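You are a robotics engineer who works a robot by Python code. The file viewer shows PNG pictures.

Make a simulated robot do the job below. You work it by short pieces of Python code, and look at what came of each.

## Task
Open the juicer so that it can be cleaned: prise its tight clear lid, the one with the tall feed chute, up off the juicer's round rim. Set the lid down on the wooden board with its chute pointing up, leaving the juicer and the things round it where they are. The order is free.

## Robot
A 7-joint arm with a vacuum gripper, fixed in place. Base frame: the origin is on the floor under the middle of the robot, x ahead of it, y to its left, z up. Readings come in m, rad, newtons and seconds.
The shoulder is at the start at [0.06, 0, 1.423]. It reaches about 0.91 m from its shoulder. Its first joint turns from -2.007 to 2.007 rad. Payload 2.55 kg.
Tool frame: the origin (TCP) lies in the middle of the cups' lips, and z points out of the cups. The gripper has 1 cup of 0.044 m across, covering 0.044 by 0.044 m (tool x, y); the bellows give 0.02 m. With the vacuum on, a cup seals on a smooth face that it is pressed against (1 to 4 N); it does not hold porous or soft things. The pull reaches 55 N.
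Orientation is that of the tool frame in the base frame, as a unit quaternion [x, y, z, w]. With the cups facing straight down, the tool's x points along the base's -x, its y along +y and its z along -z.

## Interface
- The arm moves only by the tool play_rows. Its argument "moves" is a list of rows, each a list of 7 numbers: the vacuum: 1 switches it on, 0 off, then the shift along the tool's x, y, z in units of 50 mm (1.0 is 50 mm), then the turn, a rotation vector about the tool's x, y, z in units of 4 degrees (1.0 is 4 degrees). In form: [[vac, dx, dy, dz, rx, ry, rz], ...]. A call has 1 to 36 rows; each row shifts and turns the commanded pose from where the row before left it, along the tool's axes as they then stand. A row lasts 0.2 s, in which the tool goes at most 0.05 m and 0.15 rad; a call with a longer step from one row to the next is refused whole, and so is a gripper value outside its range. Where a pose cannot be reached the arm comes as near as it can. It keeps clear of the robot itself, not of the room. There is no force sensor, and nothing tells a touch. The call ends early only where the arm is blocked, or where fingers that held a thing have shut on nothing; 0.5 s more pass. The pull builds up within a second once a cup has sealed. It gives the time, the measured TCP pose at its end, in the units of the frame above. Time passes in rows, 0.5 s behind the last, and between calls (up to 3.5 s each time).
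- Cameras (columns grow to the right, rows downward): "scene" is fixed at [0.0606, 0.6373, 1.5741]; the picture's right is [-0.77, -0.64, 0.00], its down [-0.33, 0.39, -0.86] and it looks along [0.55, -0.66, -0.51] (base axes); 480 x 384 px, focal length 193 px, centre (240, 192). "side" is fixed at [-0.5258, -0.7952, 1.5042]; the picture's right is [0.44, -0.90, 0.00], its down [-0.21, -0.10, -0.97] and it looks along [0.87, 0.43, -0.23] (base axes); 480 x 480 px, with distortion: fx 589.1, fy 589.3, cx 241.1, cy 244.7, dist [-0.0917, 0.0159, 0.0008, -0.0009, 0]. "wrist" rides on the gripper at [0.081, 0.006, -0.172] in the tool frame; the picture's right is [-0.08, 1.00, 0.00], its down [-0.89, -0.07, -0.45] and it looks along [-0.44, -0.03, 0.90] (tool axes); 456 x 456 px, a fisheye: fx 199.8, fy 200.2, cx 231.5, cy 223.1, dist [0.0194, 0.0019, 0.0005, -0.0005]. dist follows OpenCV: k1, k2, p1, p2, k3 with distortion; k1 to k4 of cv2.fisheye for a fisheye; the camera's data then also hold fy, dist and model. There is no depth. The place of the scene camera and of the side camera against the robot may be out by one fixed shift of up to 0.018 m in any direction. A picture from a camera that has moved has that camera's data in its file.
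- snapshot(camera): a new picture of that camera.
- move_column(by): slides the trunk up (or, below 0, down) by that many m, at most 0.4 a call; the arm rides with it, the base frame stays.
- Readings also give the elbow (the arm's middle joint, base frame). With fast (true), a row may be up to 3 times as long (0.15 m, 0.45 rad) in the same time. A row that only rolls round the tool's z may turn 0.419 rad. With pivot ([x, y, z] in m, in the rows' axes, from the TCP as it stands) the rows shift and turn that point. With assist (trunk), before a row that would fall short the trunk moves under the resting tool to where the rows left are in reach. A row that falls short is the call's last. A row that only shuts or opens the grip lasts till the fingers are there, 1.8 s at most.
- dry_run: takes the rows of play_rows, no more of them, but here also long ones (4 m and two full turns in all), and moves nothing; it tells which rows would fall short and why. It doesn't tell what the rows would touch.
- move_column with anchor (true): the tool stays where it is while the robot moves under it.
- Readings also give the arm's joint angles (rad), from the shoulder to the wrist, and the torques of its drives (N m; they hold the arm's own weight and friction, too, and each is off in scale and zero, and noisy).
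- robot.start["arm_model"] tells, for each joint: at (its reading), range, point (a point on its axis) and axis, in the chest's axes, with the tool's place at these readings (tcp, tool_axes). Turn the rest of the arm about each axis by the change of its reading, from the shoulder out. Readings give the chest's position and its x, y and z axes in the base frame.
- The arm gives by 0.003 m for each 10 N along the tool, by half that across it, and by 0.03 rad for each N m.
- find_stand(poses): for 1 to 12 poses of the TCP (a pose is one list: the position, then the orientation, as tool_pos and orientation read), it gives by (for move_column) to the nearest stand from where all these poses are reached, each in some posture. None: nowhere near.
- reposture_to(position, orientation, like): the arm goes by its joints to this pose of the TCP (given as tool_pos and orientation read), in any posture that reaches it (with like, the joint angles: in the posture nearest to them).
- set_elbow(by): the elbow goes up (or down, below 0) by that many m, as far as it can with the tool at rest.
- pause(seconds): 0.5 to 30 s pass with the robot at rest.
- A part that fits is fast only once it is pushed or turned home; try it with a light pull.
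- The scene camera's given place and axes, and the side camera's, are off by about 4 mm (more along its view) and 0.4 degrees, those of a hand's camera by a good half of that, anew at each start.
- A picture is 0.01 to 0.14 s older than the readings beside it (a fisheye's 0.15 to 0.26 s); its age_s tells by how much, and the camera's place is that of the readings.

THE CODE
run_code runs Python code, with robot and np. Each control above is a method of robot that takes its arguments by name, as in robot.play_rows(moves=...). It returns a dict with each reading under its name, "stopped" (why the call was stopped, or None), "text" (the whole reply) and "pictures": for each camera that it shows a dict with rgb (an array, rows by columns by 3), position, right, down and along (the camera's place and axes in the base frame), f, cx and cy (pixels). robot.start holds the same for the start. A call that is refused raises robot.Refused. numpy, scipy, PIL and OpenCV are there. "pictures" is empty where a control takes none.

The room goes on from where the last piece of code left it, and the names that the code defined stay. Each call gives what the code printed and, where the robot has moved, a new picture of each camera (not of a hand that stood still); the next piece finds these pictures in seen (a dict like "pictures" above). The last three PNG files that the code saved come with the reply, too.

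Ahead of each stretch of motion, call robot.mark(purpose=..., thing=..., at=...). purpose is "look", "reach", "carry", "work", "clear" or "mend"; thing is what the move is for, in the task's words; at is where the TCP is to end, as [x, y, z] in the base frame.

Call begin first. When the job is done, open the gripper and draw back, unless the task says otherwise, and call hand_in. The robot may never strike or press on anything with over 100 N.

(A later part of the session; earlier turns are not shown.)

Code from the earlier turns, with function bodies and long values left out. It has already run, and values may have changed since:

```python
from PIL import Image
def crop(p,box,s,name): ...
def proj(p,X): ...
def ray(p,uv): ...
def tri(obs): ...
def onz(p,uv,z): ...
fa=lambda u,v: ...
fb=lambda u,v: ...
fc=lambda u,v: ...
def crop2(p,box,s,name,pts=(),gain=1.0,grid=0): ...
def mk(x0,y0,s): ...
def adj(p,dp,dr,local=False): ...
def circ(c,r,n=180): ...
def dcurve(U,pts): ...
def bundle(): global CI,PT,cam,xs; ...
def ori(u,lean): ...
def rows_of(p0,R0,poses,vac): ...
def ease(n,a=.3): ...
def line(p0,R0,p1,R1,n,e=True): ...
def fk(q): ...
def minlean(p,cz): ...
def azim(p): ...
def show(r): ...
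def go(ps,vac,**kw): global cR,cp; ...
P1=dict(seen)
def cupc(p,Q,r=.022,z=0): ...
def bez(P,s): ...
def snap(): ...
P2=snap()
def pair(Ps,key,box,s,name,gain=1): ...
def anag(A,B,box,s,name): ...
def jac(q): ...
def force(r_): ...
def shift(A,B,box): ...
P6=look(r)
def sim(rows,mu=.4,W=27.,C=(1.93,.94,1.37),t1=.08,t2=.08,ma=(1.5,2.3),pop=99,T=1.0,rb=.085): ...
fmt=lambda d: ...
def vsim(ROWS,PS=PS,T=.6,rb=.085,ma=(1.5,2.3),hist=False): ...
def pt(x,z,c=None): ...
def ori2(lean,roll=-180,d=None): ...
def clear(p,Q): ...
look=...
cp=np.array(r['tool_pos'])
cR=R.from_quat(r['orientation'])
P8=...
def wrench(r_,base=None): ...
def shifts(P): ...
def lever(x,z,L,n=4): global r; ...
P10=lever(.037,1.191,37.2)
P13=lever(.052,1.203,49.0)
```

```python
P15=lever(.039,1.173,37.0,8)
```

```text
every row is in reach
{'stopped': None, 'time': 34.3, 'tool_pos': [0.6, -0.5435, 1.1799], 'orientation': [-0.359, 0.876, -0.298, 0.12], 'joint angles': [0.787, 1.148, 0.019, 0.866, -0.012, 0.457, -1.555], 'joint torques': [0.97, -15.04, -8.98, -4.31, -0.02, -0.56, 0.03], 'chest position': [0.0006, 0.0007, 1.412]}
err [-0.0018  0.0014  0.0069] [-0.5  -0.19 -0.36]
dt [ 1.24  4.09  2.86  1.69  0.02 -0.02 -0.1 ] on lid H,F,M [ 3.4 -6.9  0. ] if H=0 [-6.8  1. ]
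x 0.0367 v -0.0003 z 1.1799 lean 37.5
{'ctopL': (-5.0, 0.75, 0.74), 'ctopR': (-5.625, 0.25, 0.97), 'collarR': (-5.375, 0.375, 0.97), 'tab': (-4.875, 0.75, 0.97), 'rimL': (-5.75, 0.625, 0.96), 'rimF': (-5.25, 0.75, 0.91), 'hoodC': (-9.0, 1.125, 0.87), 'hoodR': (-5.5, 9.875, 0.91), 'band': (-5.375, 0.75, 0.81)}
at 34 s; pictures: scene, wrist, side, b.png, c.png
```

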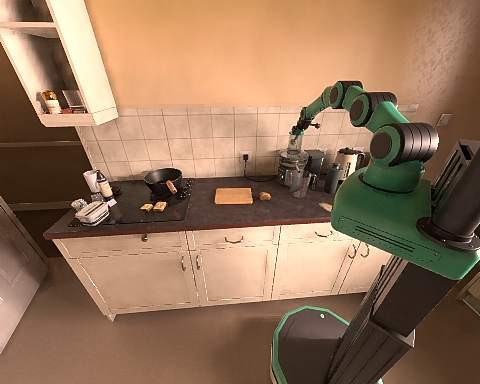

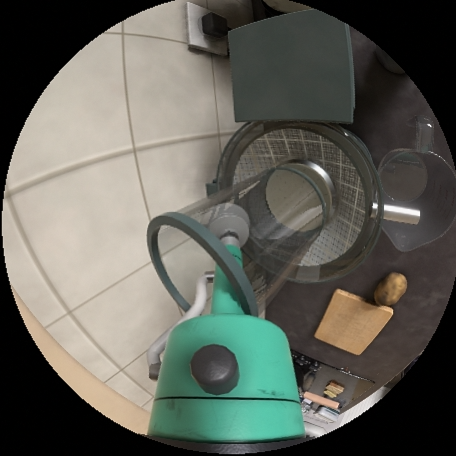

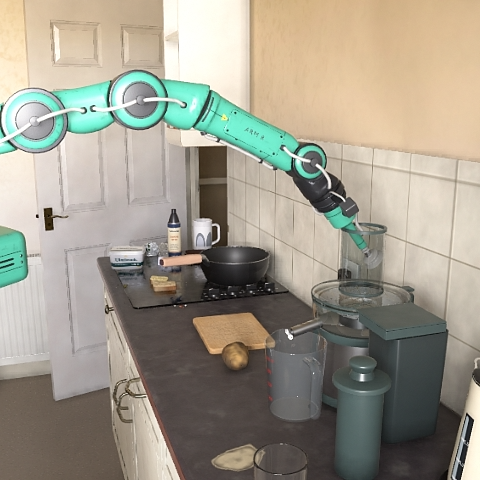

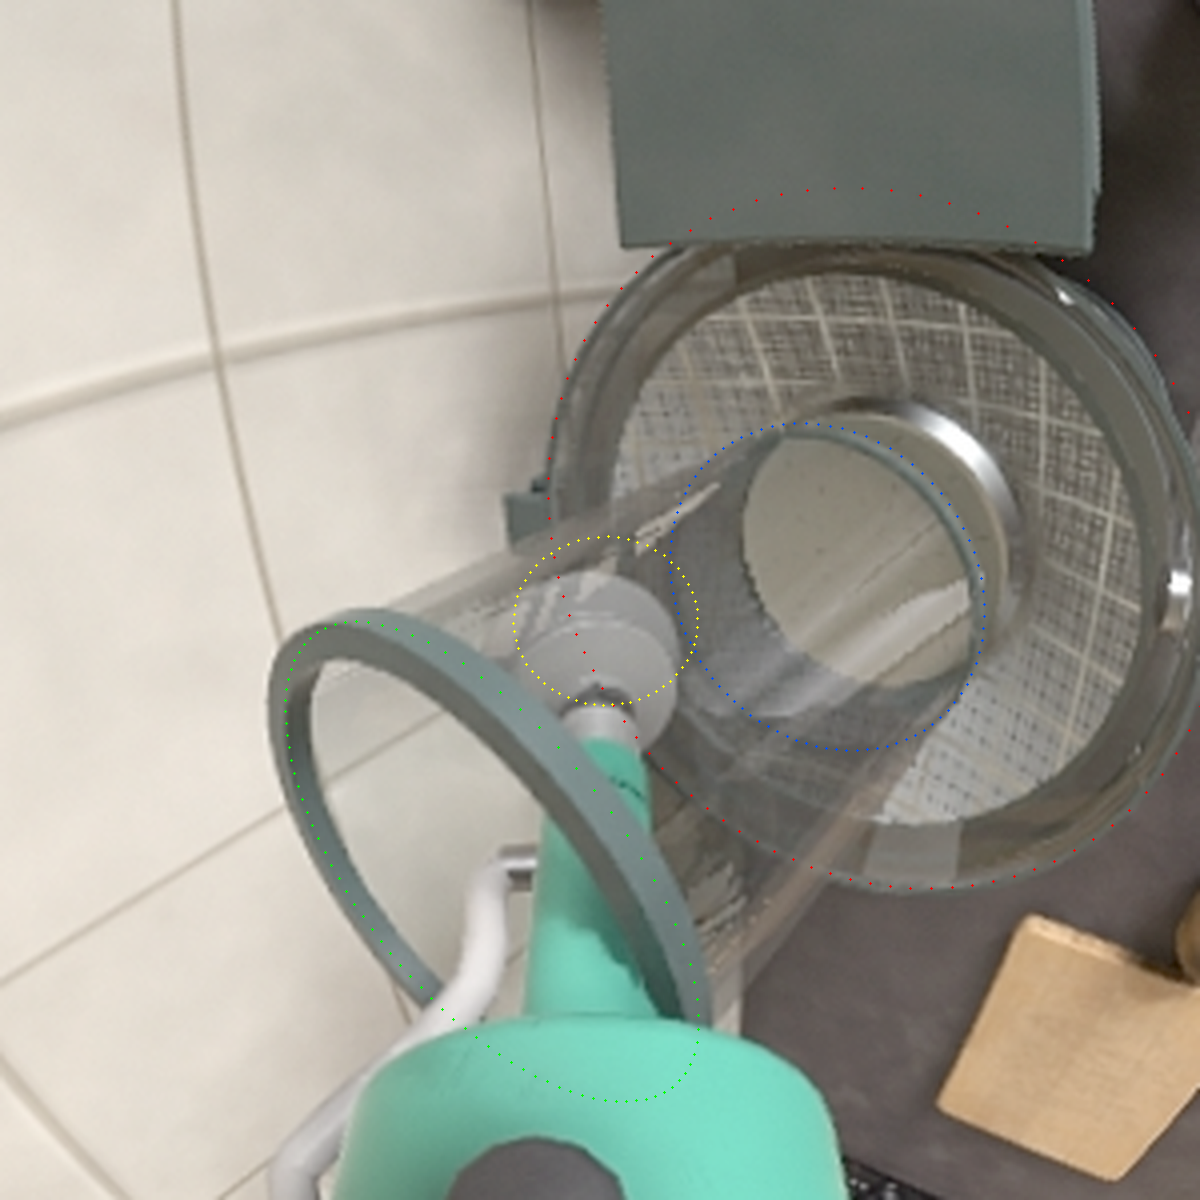

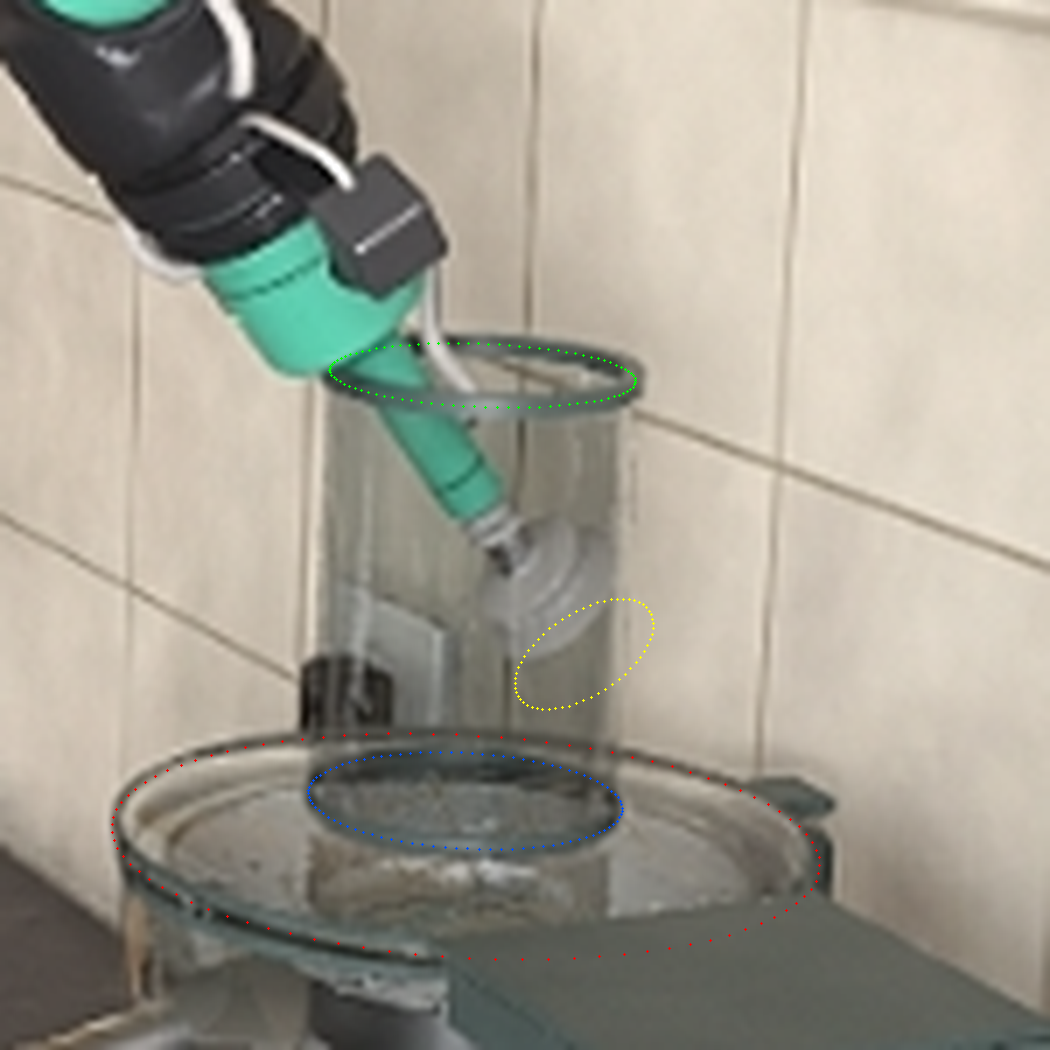

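```python
P16=lever(.049,1.177,43.0,6)
```

```text
every row is in reach
{'stopped': None, 'time': 35.7, 'tool_pos': [0.6018, -0.5448, 1.1825], 'orientation': [-0.357, 0.869, -0.317, 0.129], 'joint angles': [0.789, 1.129, 0.04, 0.895, -0.007, 0.38, -1.56], 'joint torques': [1.3, -16.31, -12.68, -8.35, -0.16, -3.51, -0.08], 'chest position': [-0.0015, 0.0023, 1.4128]}
err [-0.0071  0.0072  0.0055] [ 2.02  2.18 -0.24]
dt [ 1.57  2.82 -0.84 -2.35 -0.12 -2.97 -0.21] on lid H,F,M [ 23.3 -10.2  -1.7] if H=0 [-8.8  5. ]
x 0.0389 v 0.0001 z 1.1825 lean 40.0
{'ctopL': (-4.375, 1.125, 0.7), 'ctopR': (-5.75, 0.25, 0.97), 'collarR': (-5.375, 0.375, 0.97), 'tab': (-4.875, 0.75, 0.97), 'rimL': (-5.75, 0.5, 0.96), 'rimF': (-5.25, 0.75, 0.91), 'hoodC': (-8.875, 1.0, 0.86), 'hoodR': (-5.5, 9.875, 0.91), 'band': (-5.375, 0.75, 0.81)}
at 36 s; pictures: scene, wrist, side, b.png, c.png
```

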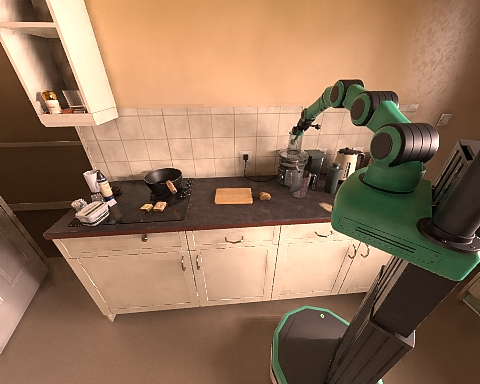

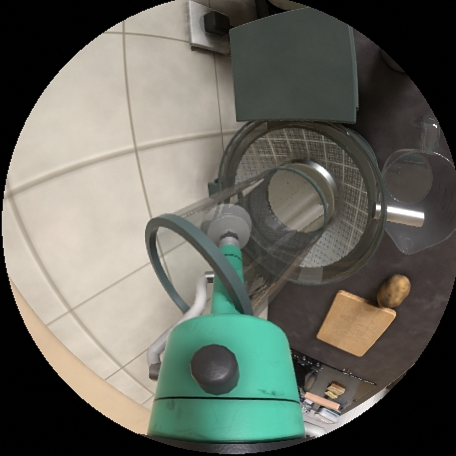

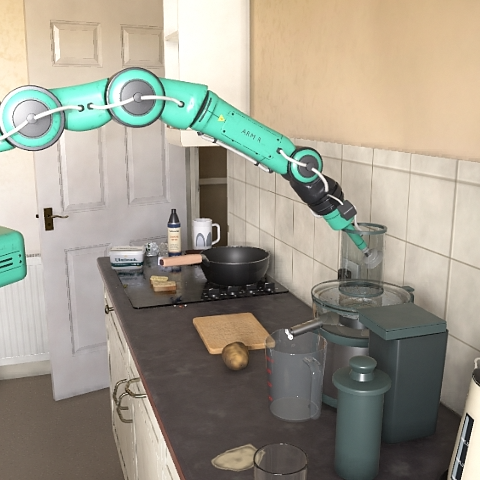

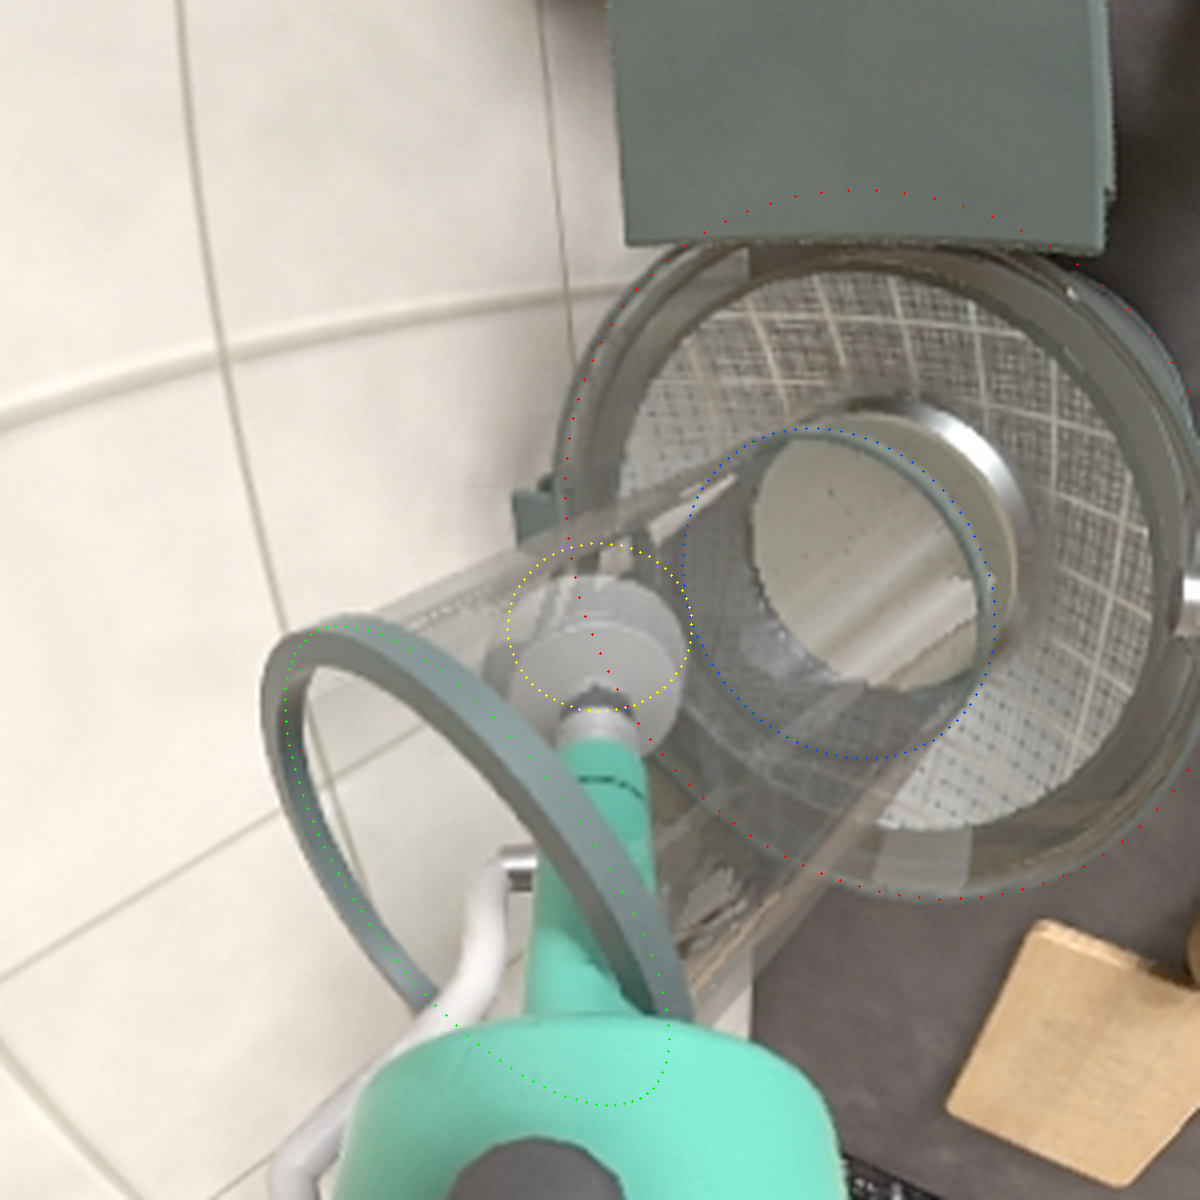

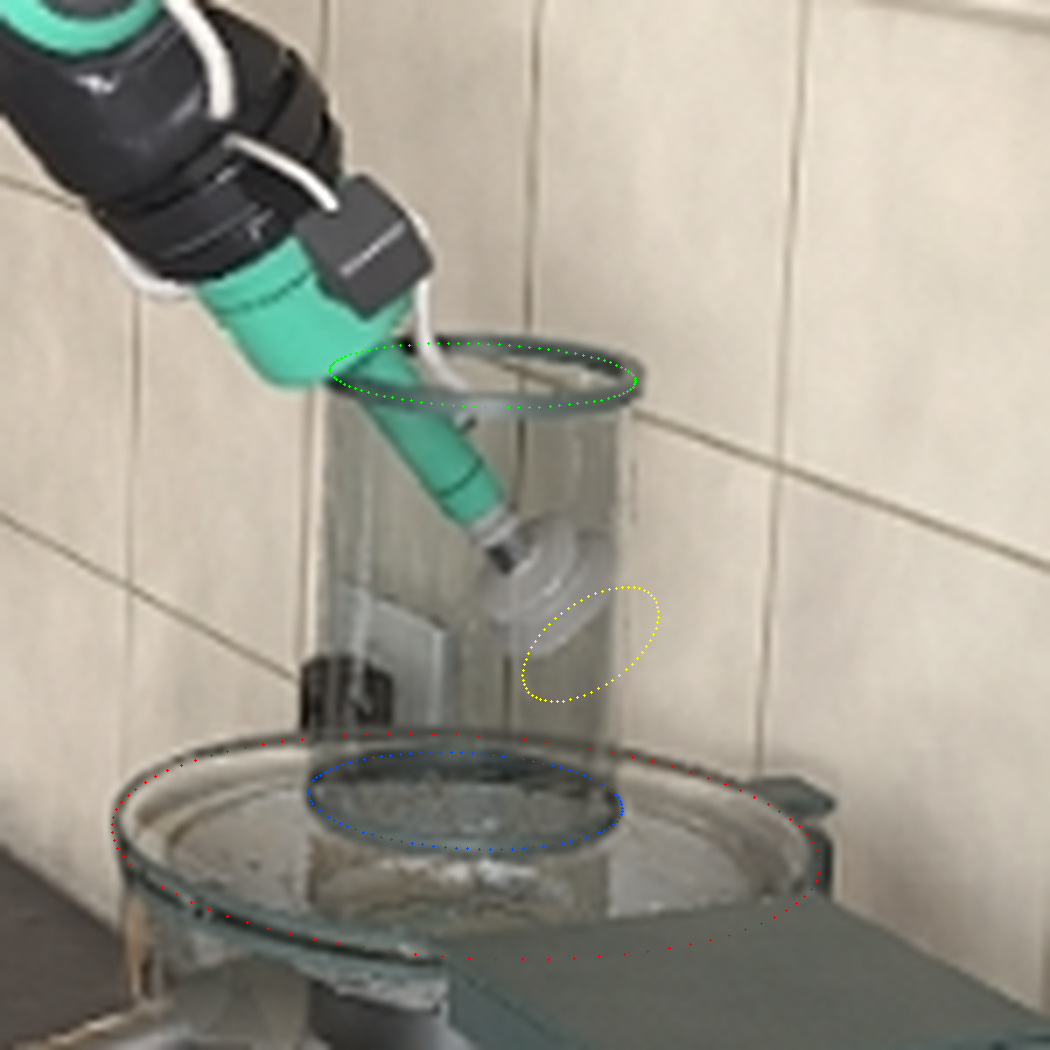

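```python
P17=lever(.054,1.183,47.0,4)
```

```text
every row is in reach
{'stopped': None, 'time': 36.9, 'tool_pos': [0.6031, -0.5469, 1.1848], 'orientation': [-0.354, 0.862, -0.334, 0.14], 'joint angles': [0.791, 1.096, 0.066, 0.939, 0.019, 0.3, -1.587], 'joint torques': [-0.13, -19.75, -15.12, -10.41, -0.24, -5.07, 0.01], 'chest position': [-0.0017, 0.0022, 1.4127]}
err [-0.0093  0.0087  0.0018] [ 3.41  2.99 -0.08]
dt [ 0.14 -0.62 -3.28 -4.41 -0.2  -4.53 -0.12] on lid H,F,M [17.1 -7.2  1.2] if H=0 [-6.  6.]
x 0.0413 v -0.0005 z 1.1848 lean 42.5
{'ctopL': (-4.0, 1.25, 0.69), 'ctopR': (-5.5, 0.25, 0.97), 'collarR': (-5.25, 0.375, 0.97), 'tab': (-4.75, 0.75, 0.97), 'rimL': (-5.625, 0.5, 0.96), 'rimF': (-5.5, 0.625, 0.9), 'hoodC': (-8.75, 1.0, 0.86), 'hoodR': (-5.5, 9.875, 0.9), 'band': (-5.125, 0.75, 0.81)}
at 37 s; pictures: scene, wrist, side, b.png, c.png
```

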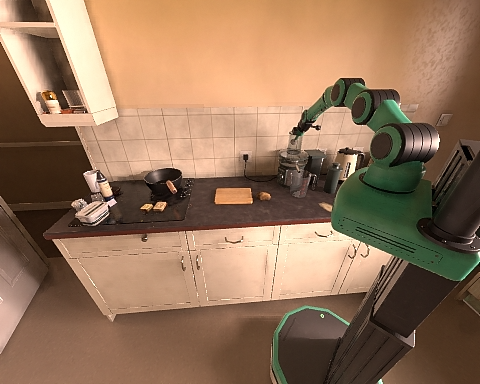

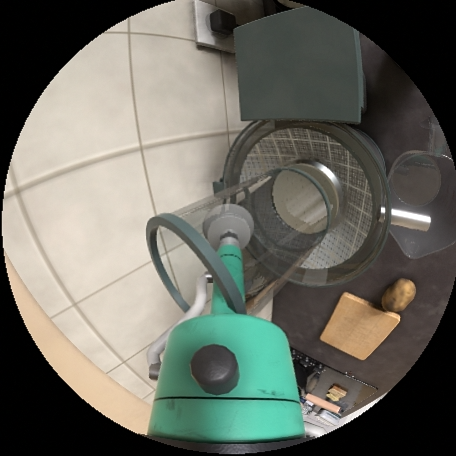

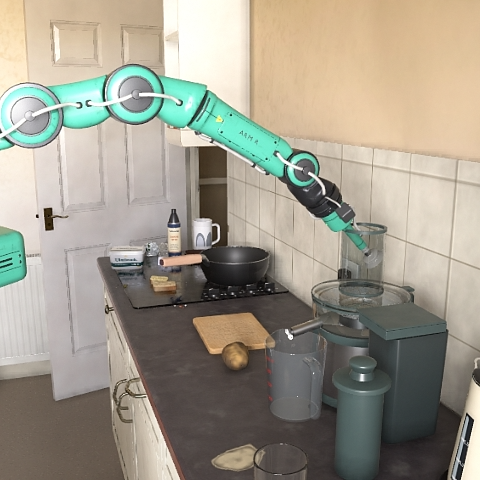

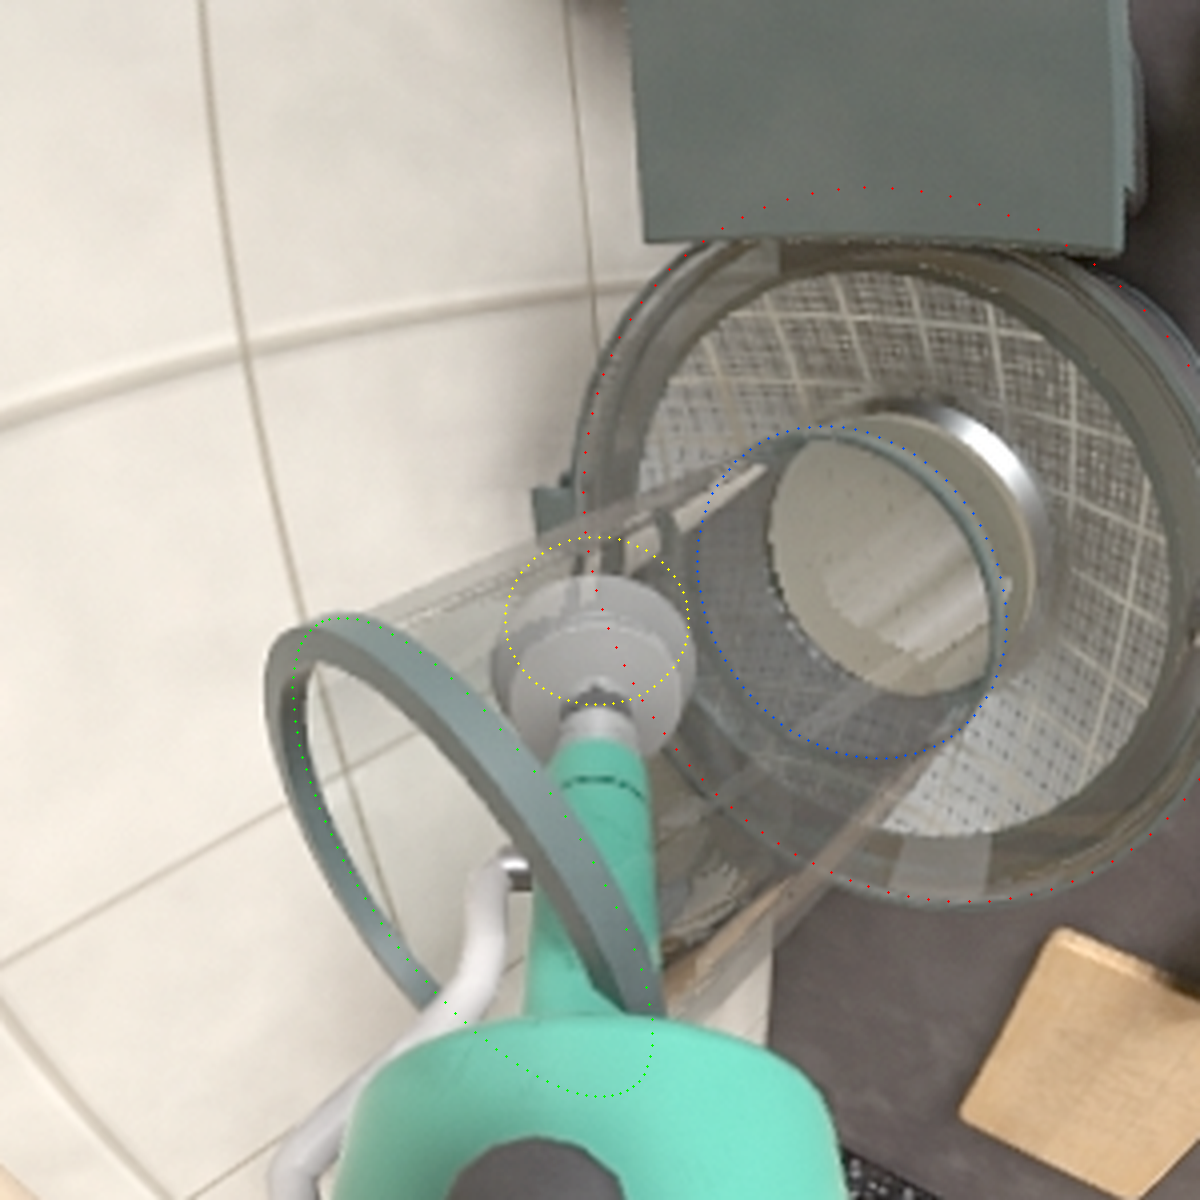

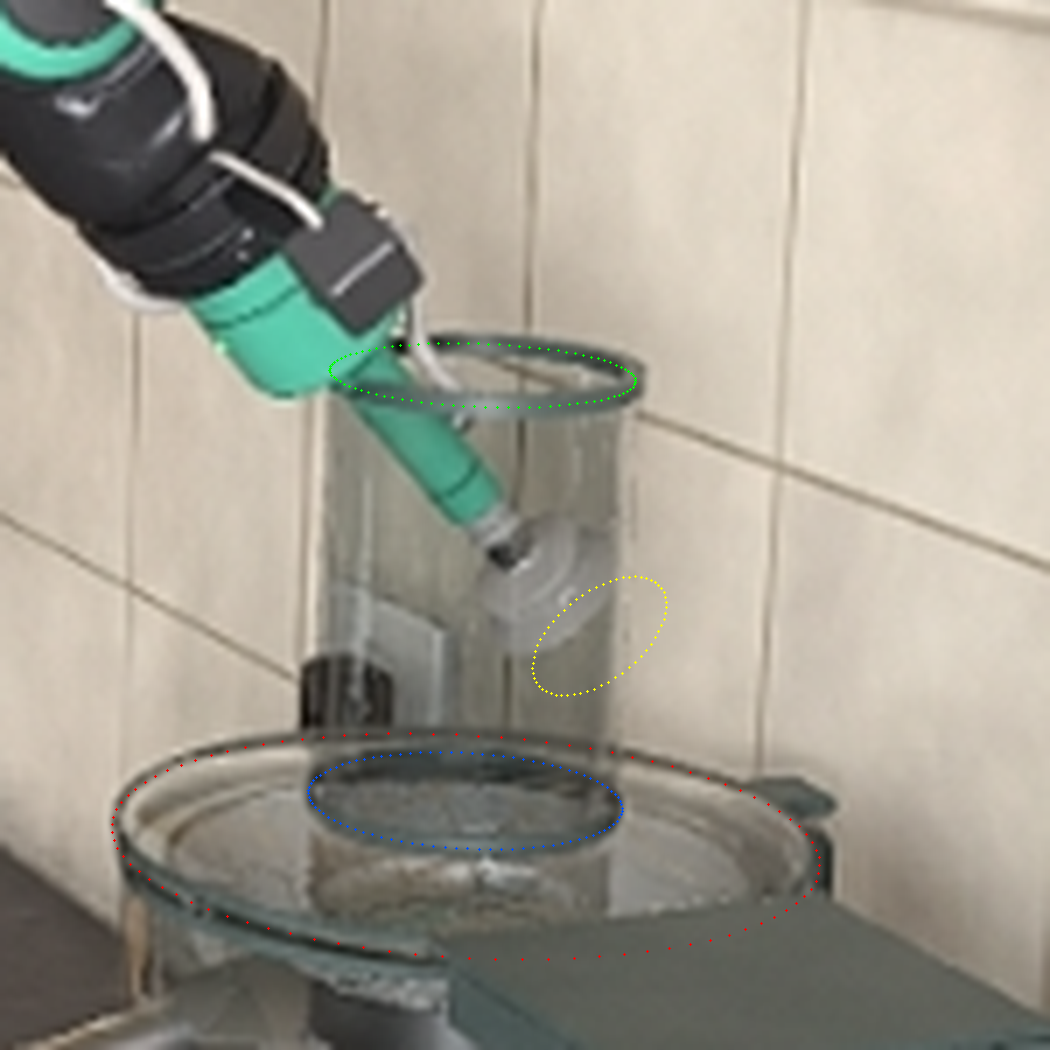

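```python
P18=lever(.053,1.185,49.5,4)
```

```text
every row is in reach
{'stopped': None, 'time': 38.1, 'tool_pos': [0.6108, -0.5407, 1.1883], 'orientation': [-0.359, 0.852, -0.346, 0.161], 'joint angles': [0.787, 1.059, 0.094, 0.983, 0.152, 0.23, -1.717], 'joint torques': [-3.74, -18.11, -13.23, -8.8, 0.32, -4.21, 0.12], 'chest position': [-0.0021, 0.0014, 1.4129]}
err [-0.0009  0.0142  0.0033] [4.32 2.29 1.51]
dt [-3.47  1.02 -1.39 -2.8   0.36 -3.67 -0.01] on lid H,F,M [12.3 -8.6  1.9] if H=0 [-7.7  5.4]
x 0.0423 v 0.0093 z 1.1883 lean 44.8
{'ctopL': (-8.25, 10.75, 0.71), 'ctopR': (-8.25, -1.5, 0.95), 'collarR': (-7.25, -0.875, 0.93), 'tab': (-6.25, -0.75, 0.97), 'rimL': (-6.875, -0.75, 0.95), 'rimF': (-7.875, -1.875, 0.83), 'hoodC': (-10.875, -3.875, 0.83), 'hoodR': (-8.75, -3.5, 0.96), 'band': (-7.125, -1.5, 0.79)}
at 38 s; pictures: scene, wrist, side, b.png, c.png
```

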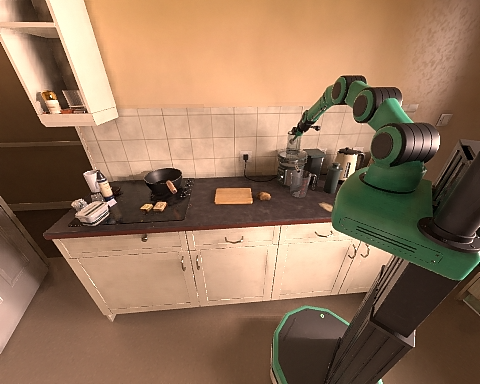

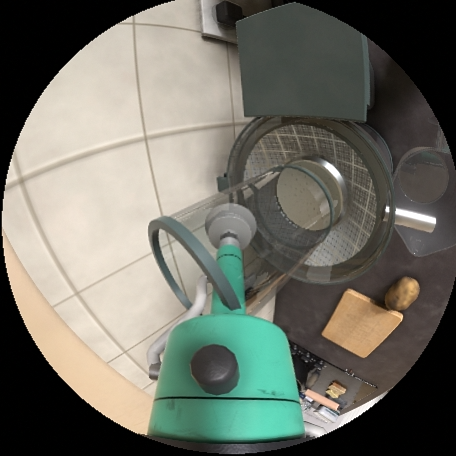

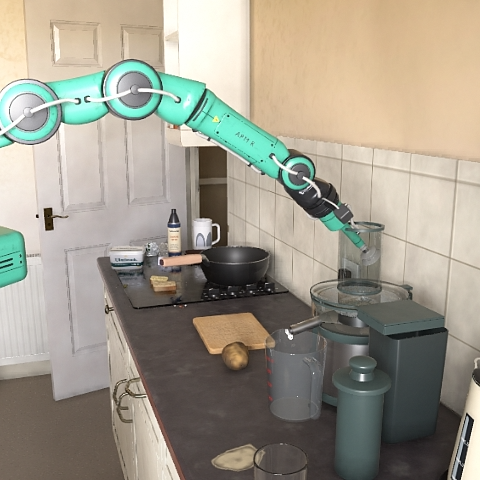

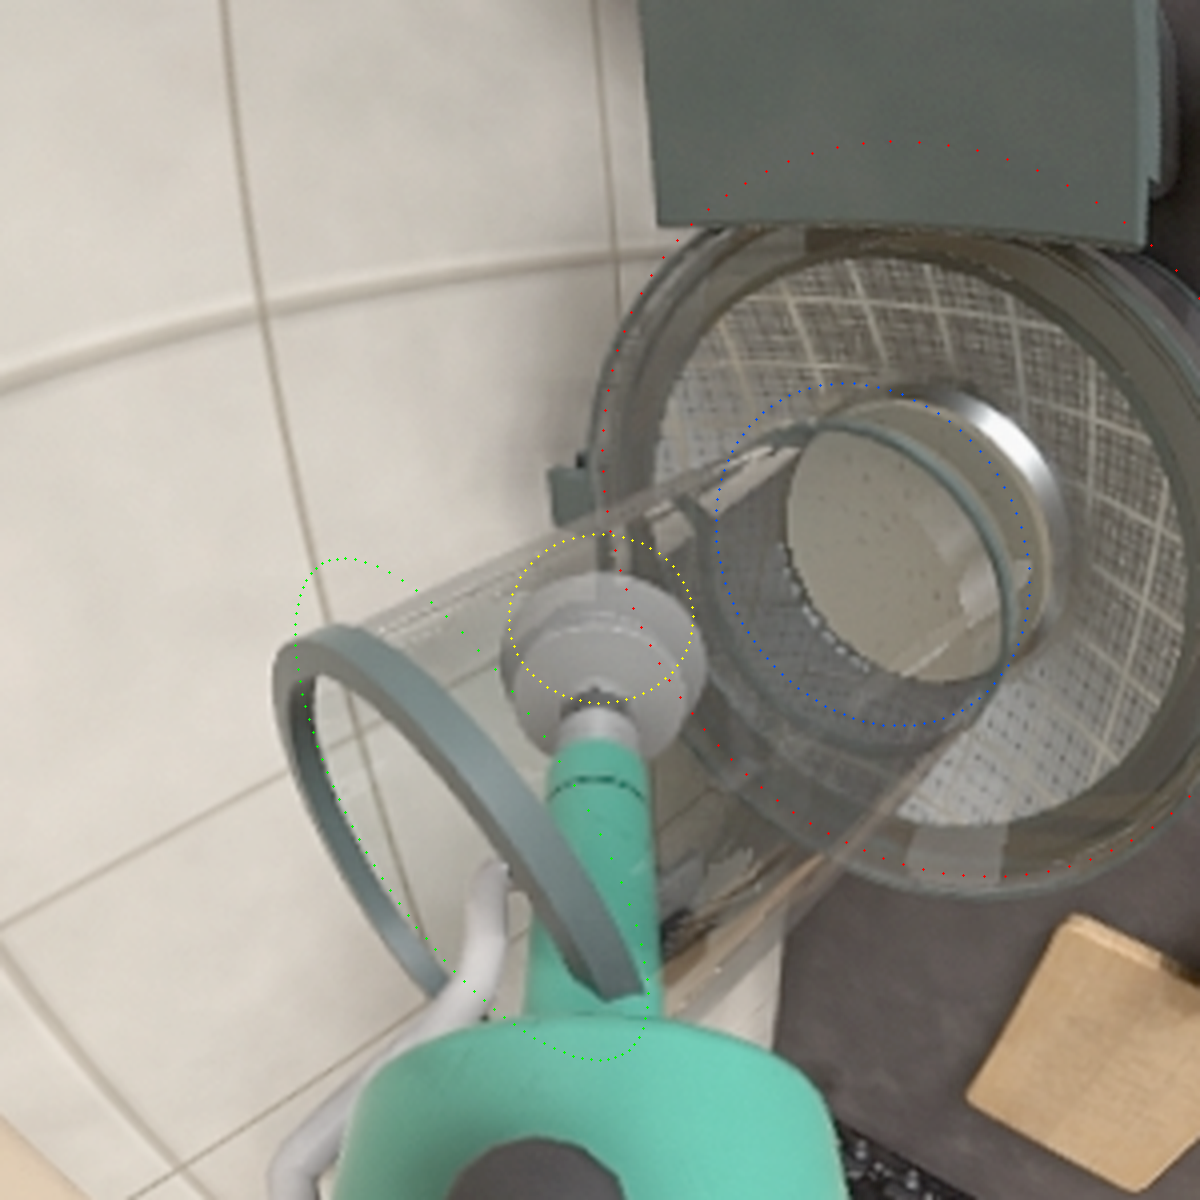

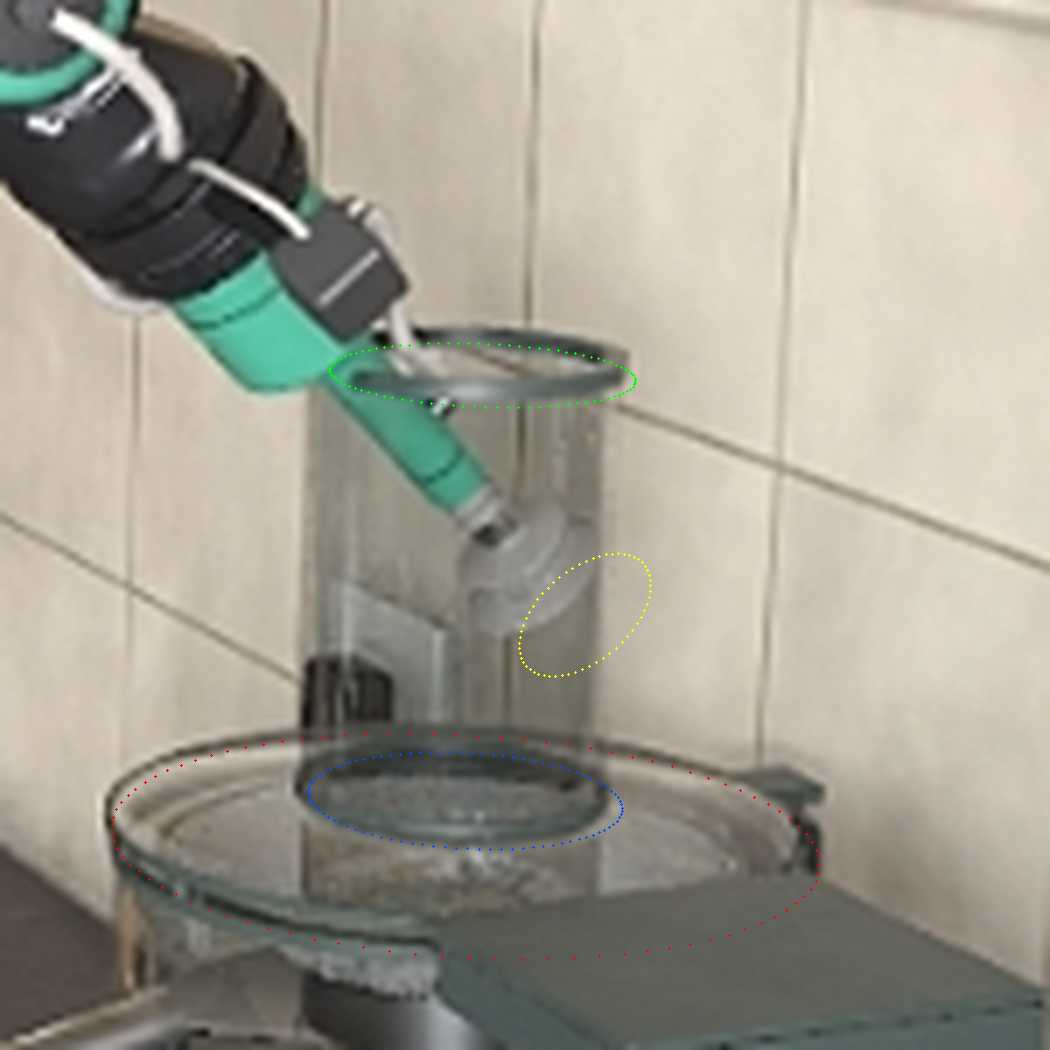

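```python
pair([P8,P10,P13,P15],'side',(352,232,392,282),8,'a.png',1.0)
pair([P8,P10,P13,P15],'wrist',(198,188,268,258),5,'b.png',1.2)
pair([P1,P2,P6],'side',(308,258,353,308),9,'c.png',1.0)
```

```text
at 38 s; pictures: a.png, b.png, c.png
```

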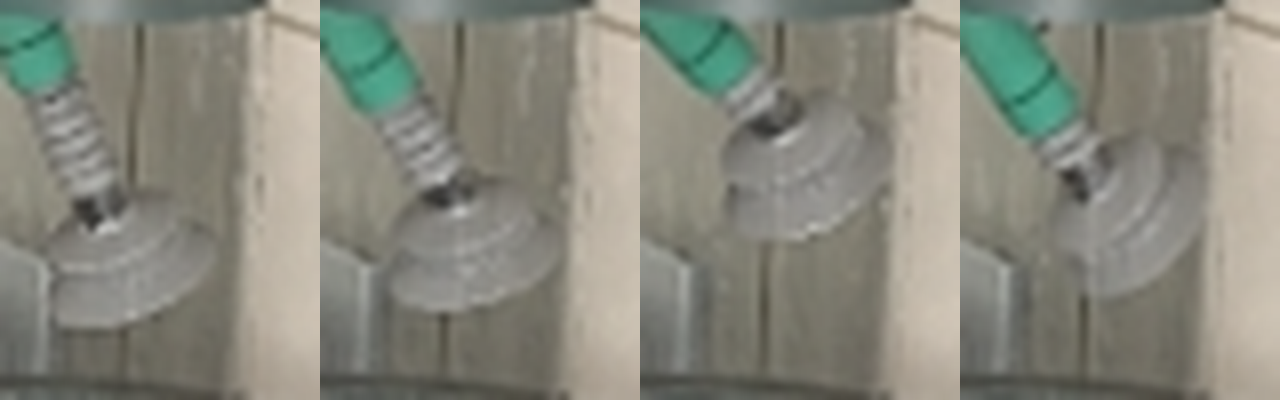

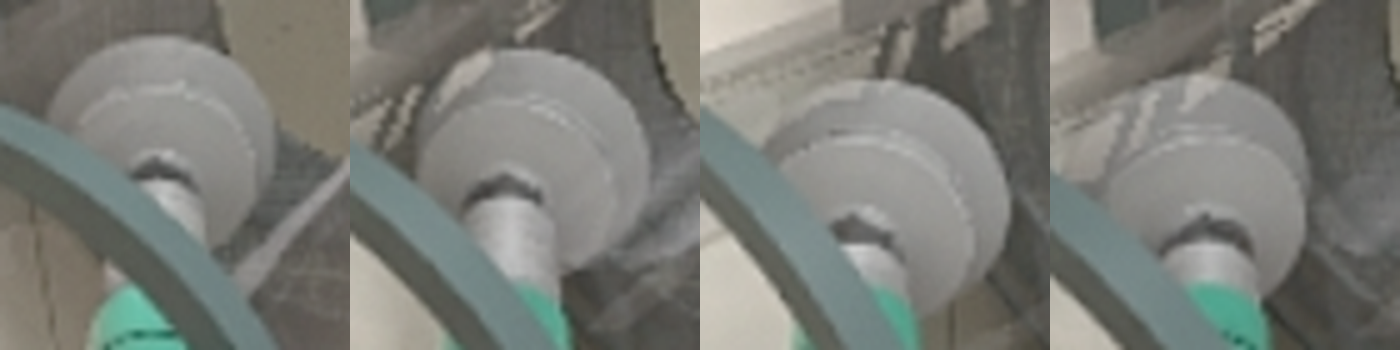

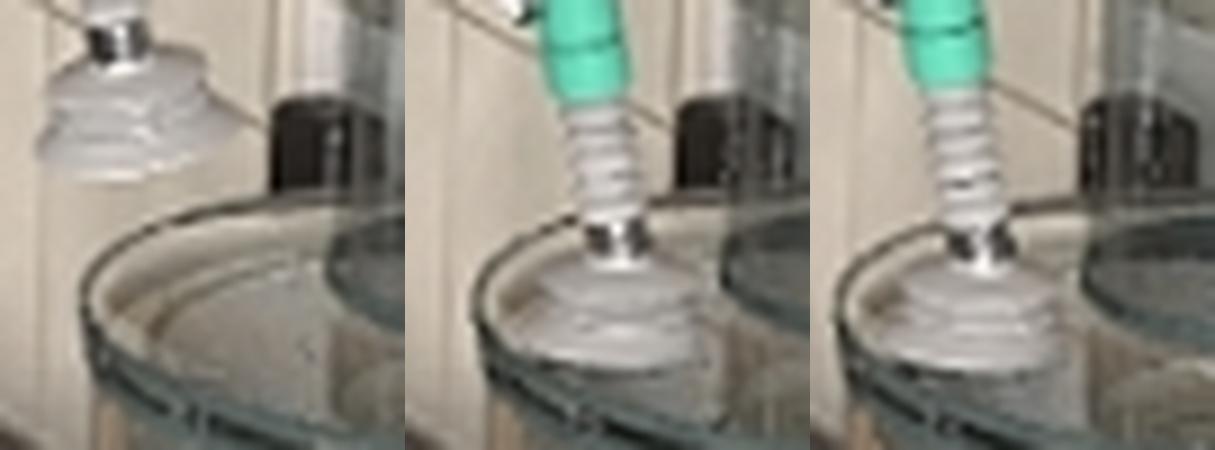

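```python
from scipy.interpolate import PchipInterpolator
kt=[0,4,7,10,13,17,21,26,30,33]
way=np.array([(.053,1.185,49.5),(.036,1.190,40),(.020,1.211,39),(.006,1.250,39),(-.008,1.298,40),(-.06,1.315,45),(-.095,1.305,60),(-.098,1.262,79),(-.078,1.240,84),(-.066,1.238,84)])
f=PchipInterpolator(kt,way)
ps=[(pt(x,z),ori2(L)) for x,z,L in f(np.arange(1,34))]
rw=np.array(rows_of(cp,cR,ps,0));print(np.linalg.norm(rw[:,1:4],axis=1).max(),np.linalg.norm(rw[:,4:],axis=1).max())
d=robot.dry_run(moves=rw.tolist());print(d['text'])
if d['text'].startswith('every'):
    robot.mark(purpose='reach',thing="the lid's feed chute",at=[float(x) for x in pt(-.042,1.236)])
    r=go(ps,0);wrench(r);P19=look(r);shifts(P19);r19=r
```

```text
0.3772902976792412 1.105745994150774
every row is in reach
{'stopped': None, 'time': 45.2, 'tool_pos': [0.5271, -0.4697, 1.2392], 'orientation': [-0.282, 0.688, -0.617, 0.256], 'joint angles': [0.791, 0.637, 0.6, 1.571, -0.002, -1.131, -1.566], 'joint torques': [-0.26, -13.3, -9.86, -3.53, 0.09, -0.88, 0.0], 'chest position': [0.0013, -0.0009, 1.4122]}
err [-0.0007  0.0008  0.0012] [ 0.26 -0.08 -0.06]
dt [ 0.01  5.83  1.98  2.47  0.13 -0.34 -0.13] on lid H,F,M [  1.5 -13.4   4.4] if H=0 [-12.9   4.5]
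x -0.0670 v 0.0001 z 1.2392 lean 83.9
{'ctopL': (-6.625, 0.375, 0.96), 'ctopR': (-6.5, 0.125, 0.97), 'collarR': (-6.375, 0.25, 0.97), 'tab': (-5.125, 0.875, 0.95), 'rimL': (-6.625, 0.375, 0.95), 'rimF': (-6.875, 0.375, 0.93), 'hoodC': (-12.0, 1.0, 0.73), 'hoodR': (-5.5, 9.125, 0.92), 'band': (-5.75, 0.75, 0.8)}
at 45 s; pictures: scene, wrist, side, b.png, c.png
```

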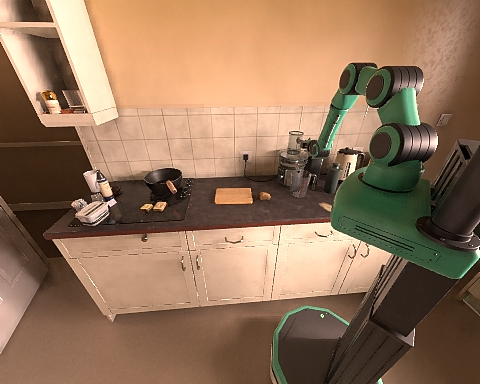

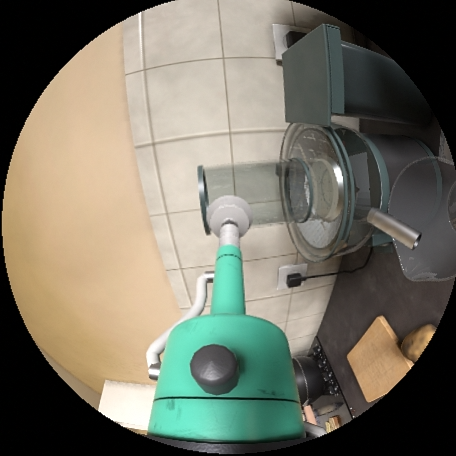

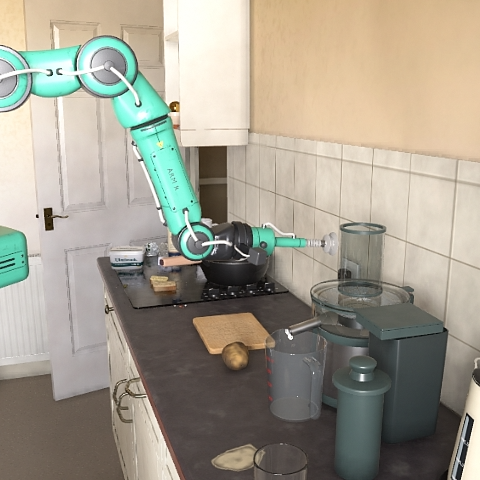

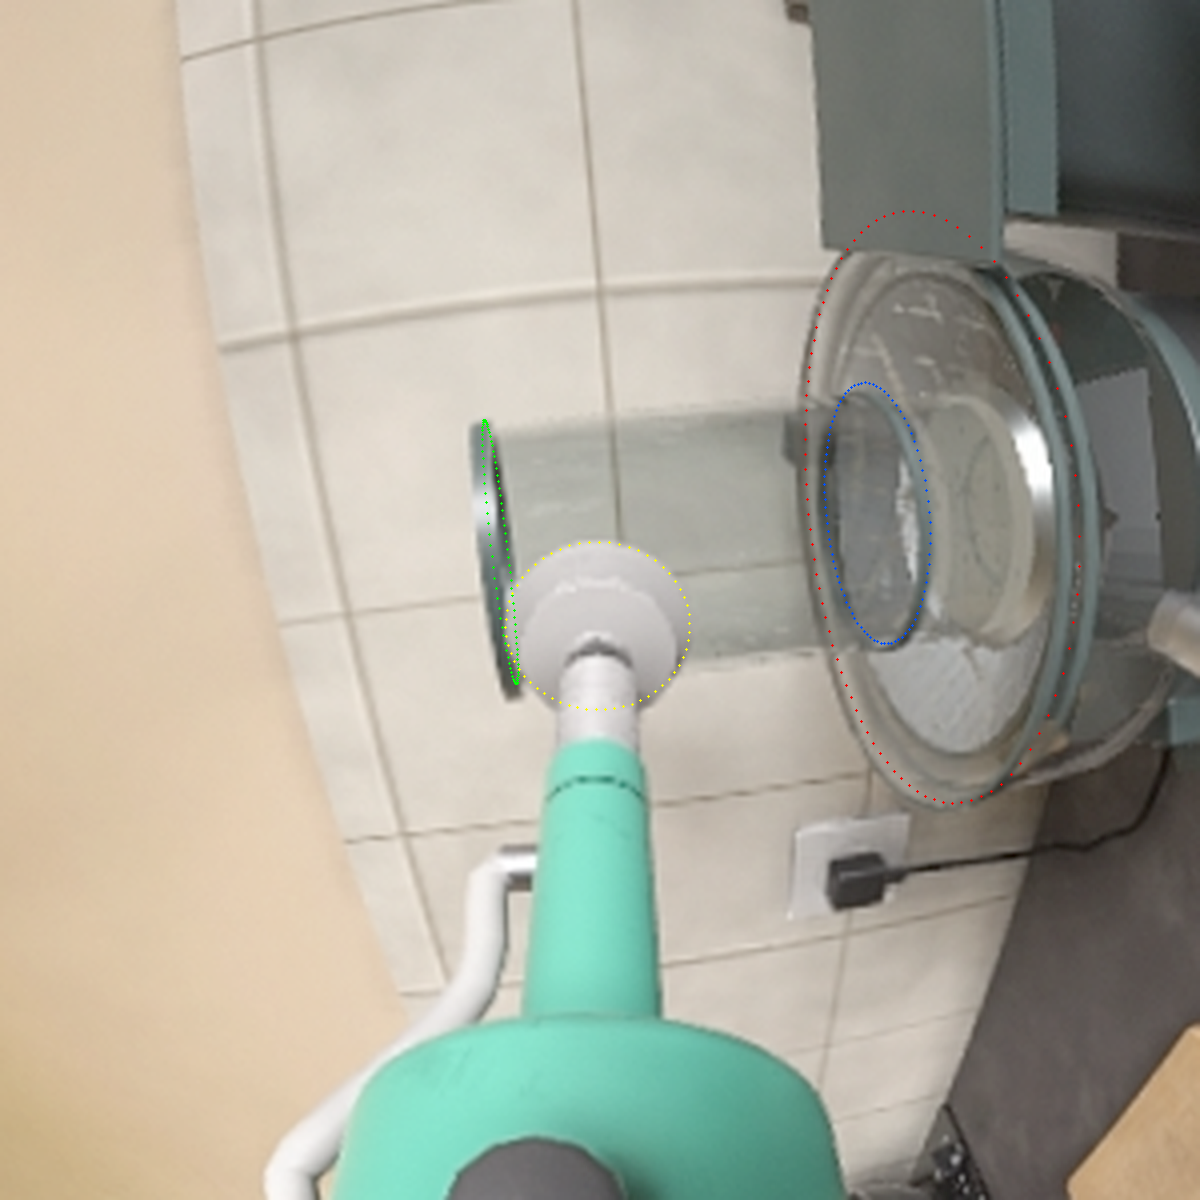

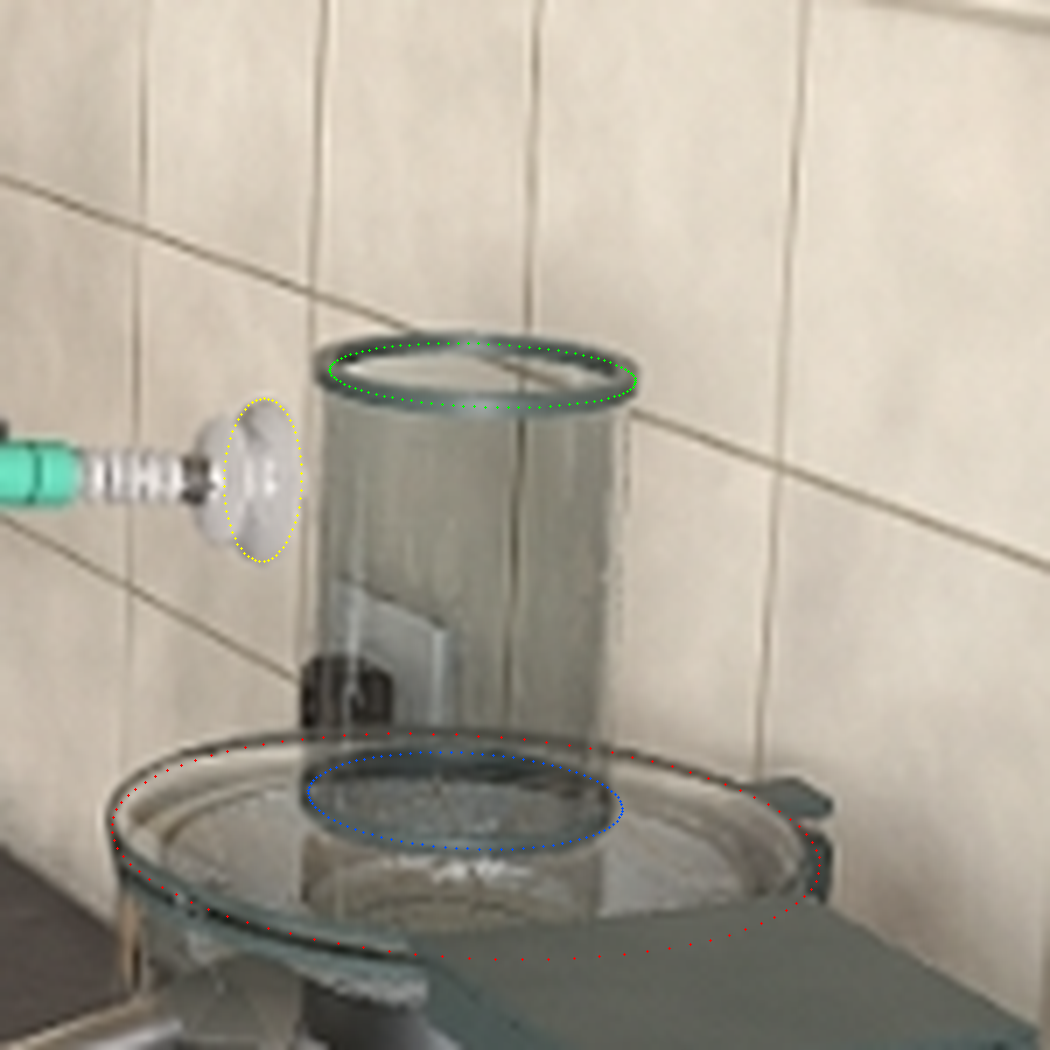

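```python
def rot(P,box,s,name,g=1.4):
    crop2(P,box,s,name,gain=g);Image.open(name).rotate(-90,expand=True).save(name)
rot(P19['wrist'],(270,15,456,290),5,'a.png',1.5)
rot(P19['wrist'],(275,95,395,215),9,'b.png',1.5)
pair([P1,P19],'side',(255,265,465,455),3,'c.png',1.2)
```

```text
at 45 s; pictures: a.png, b.png, c.png
```

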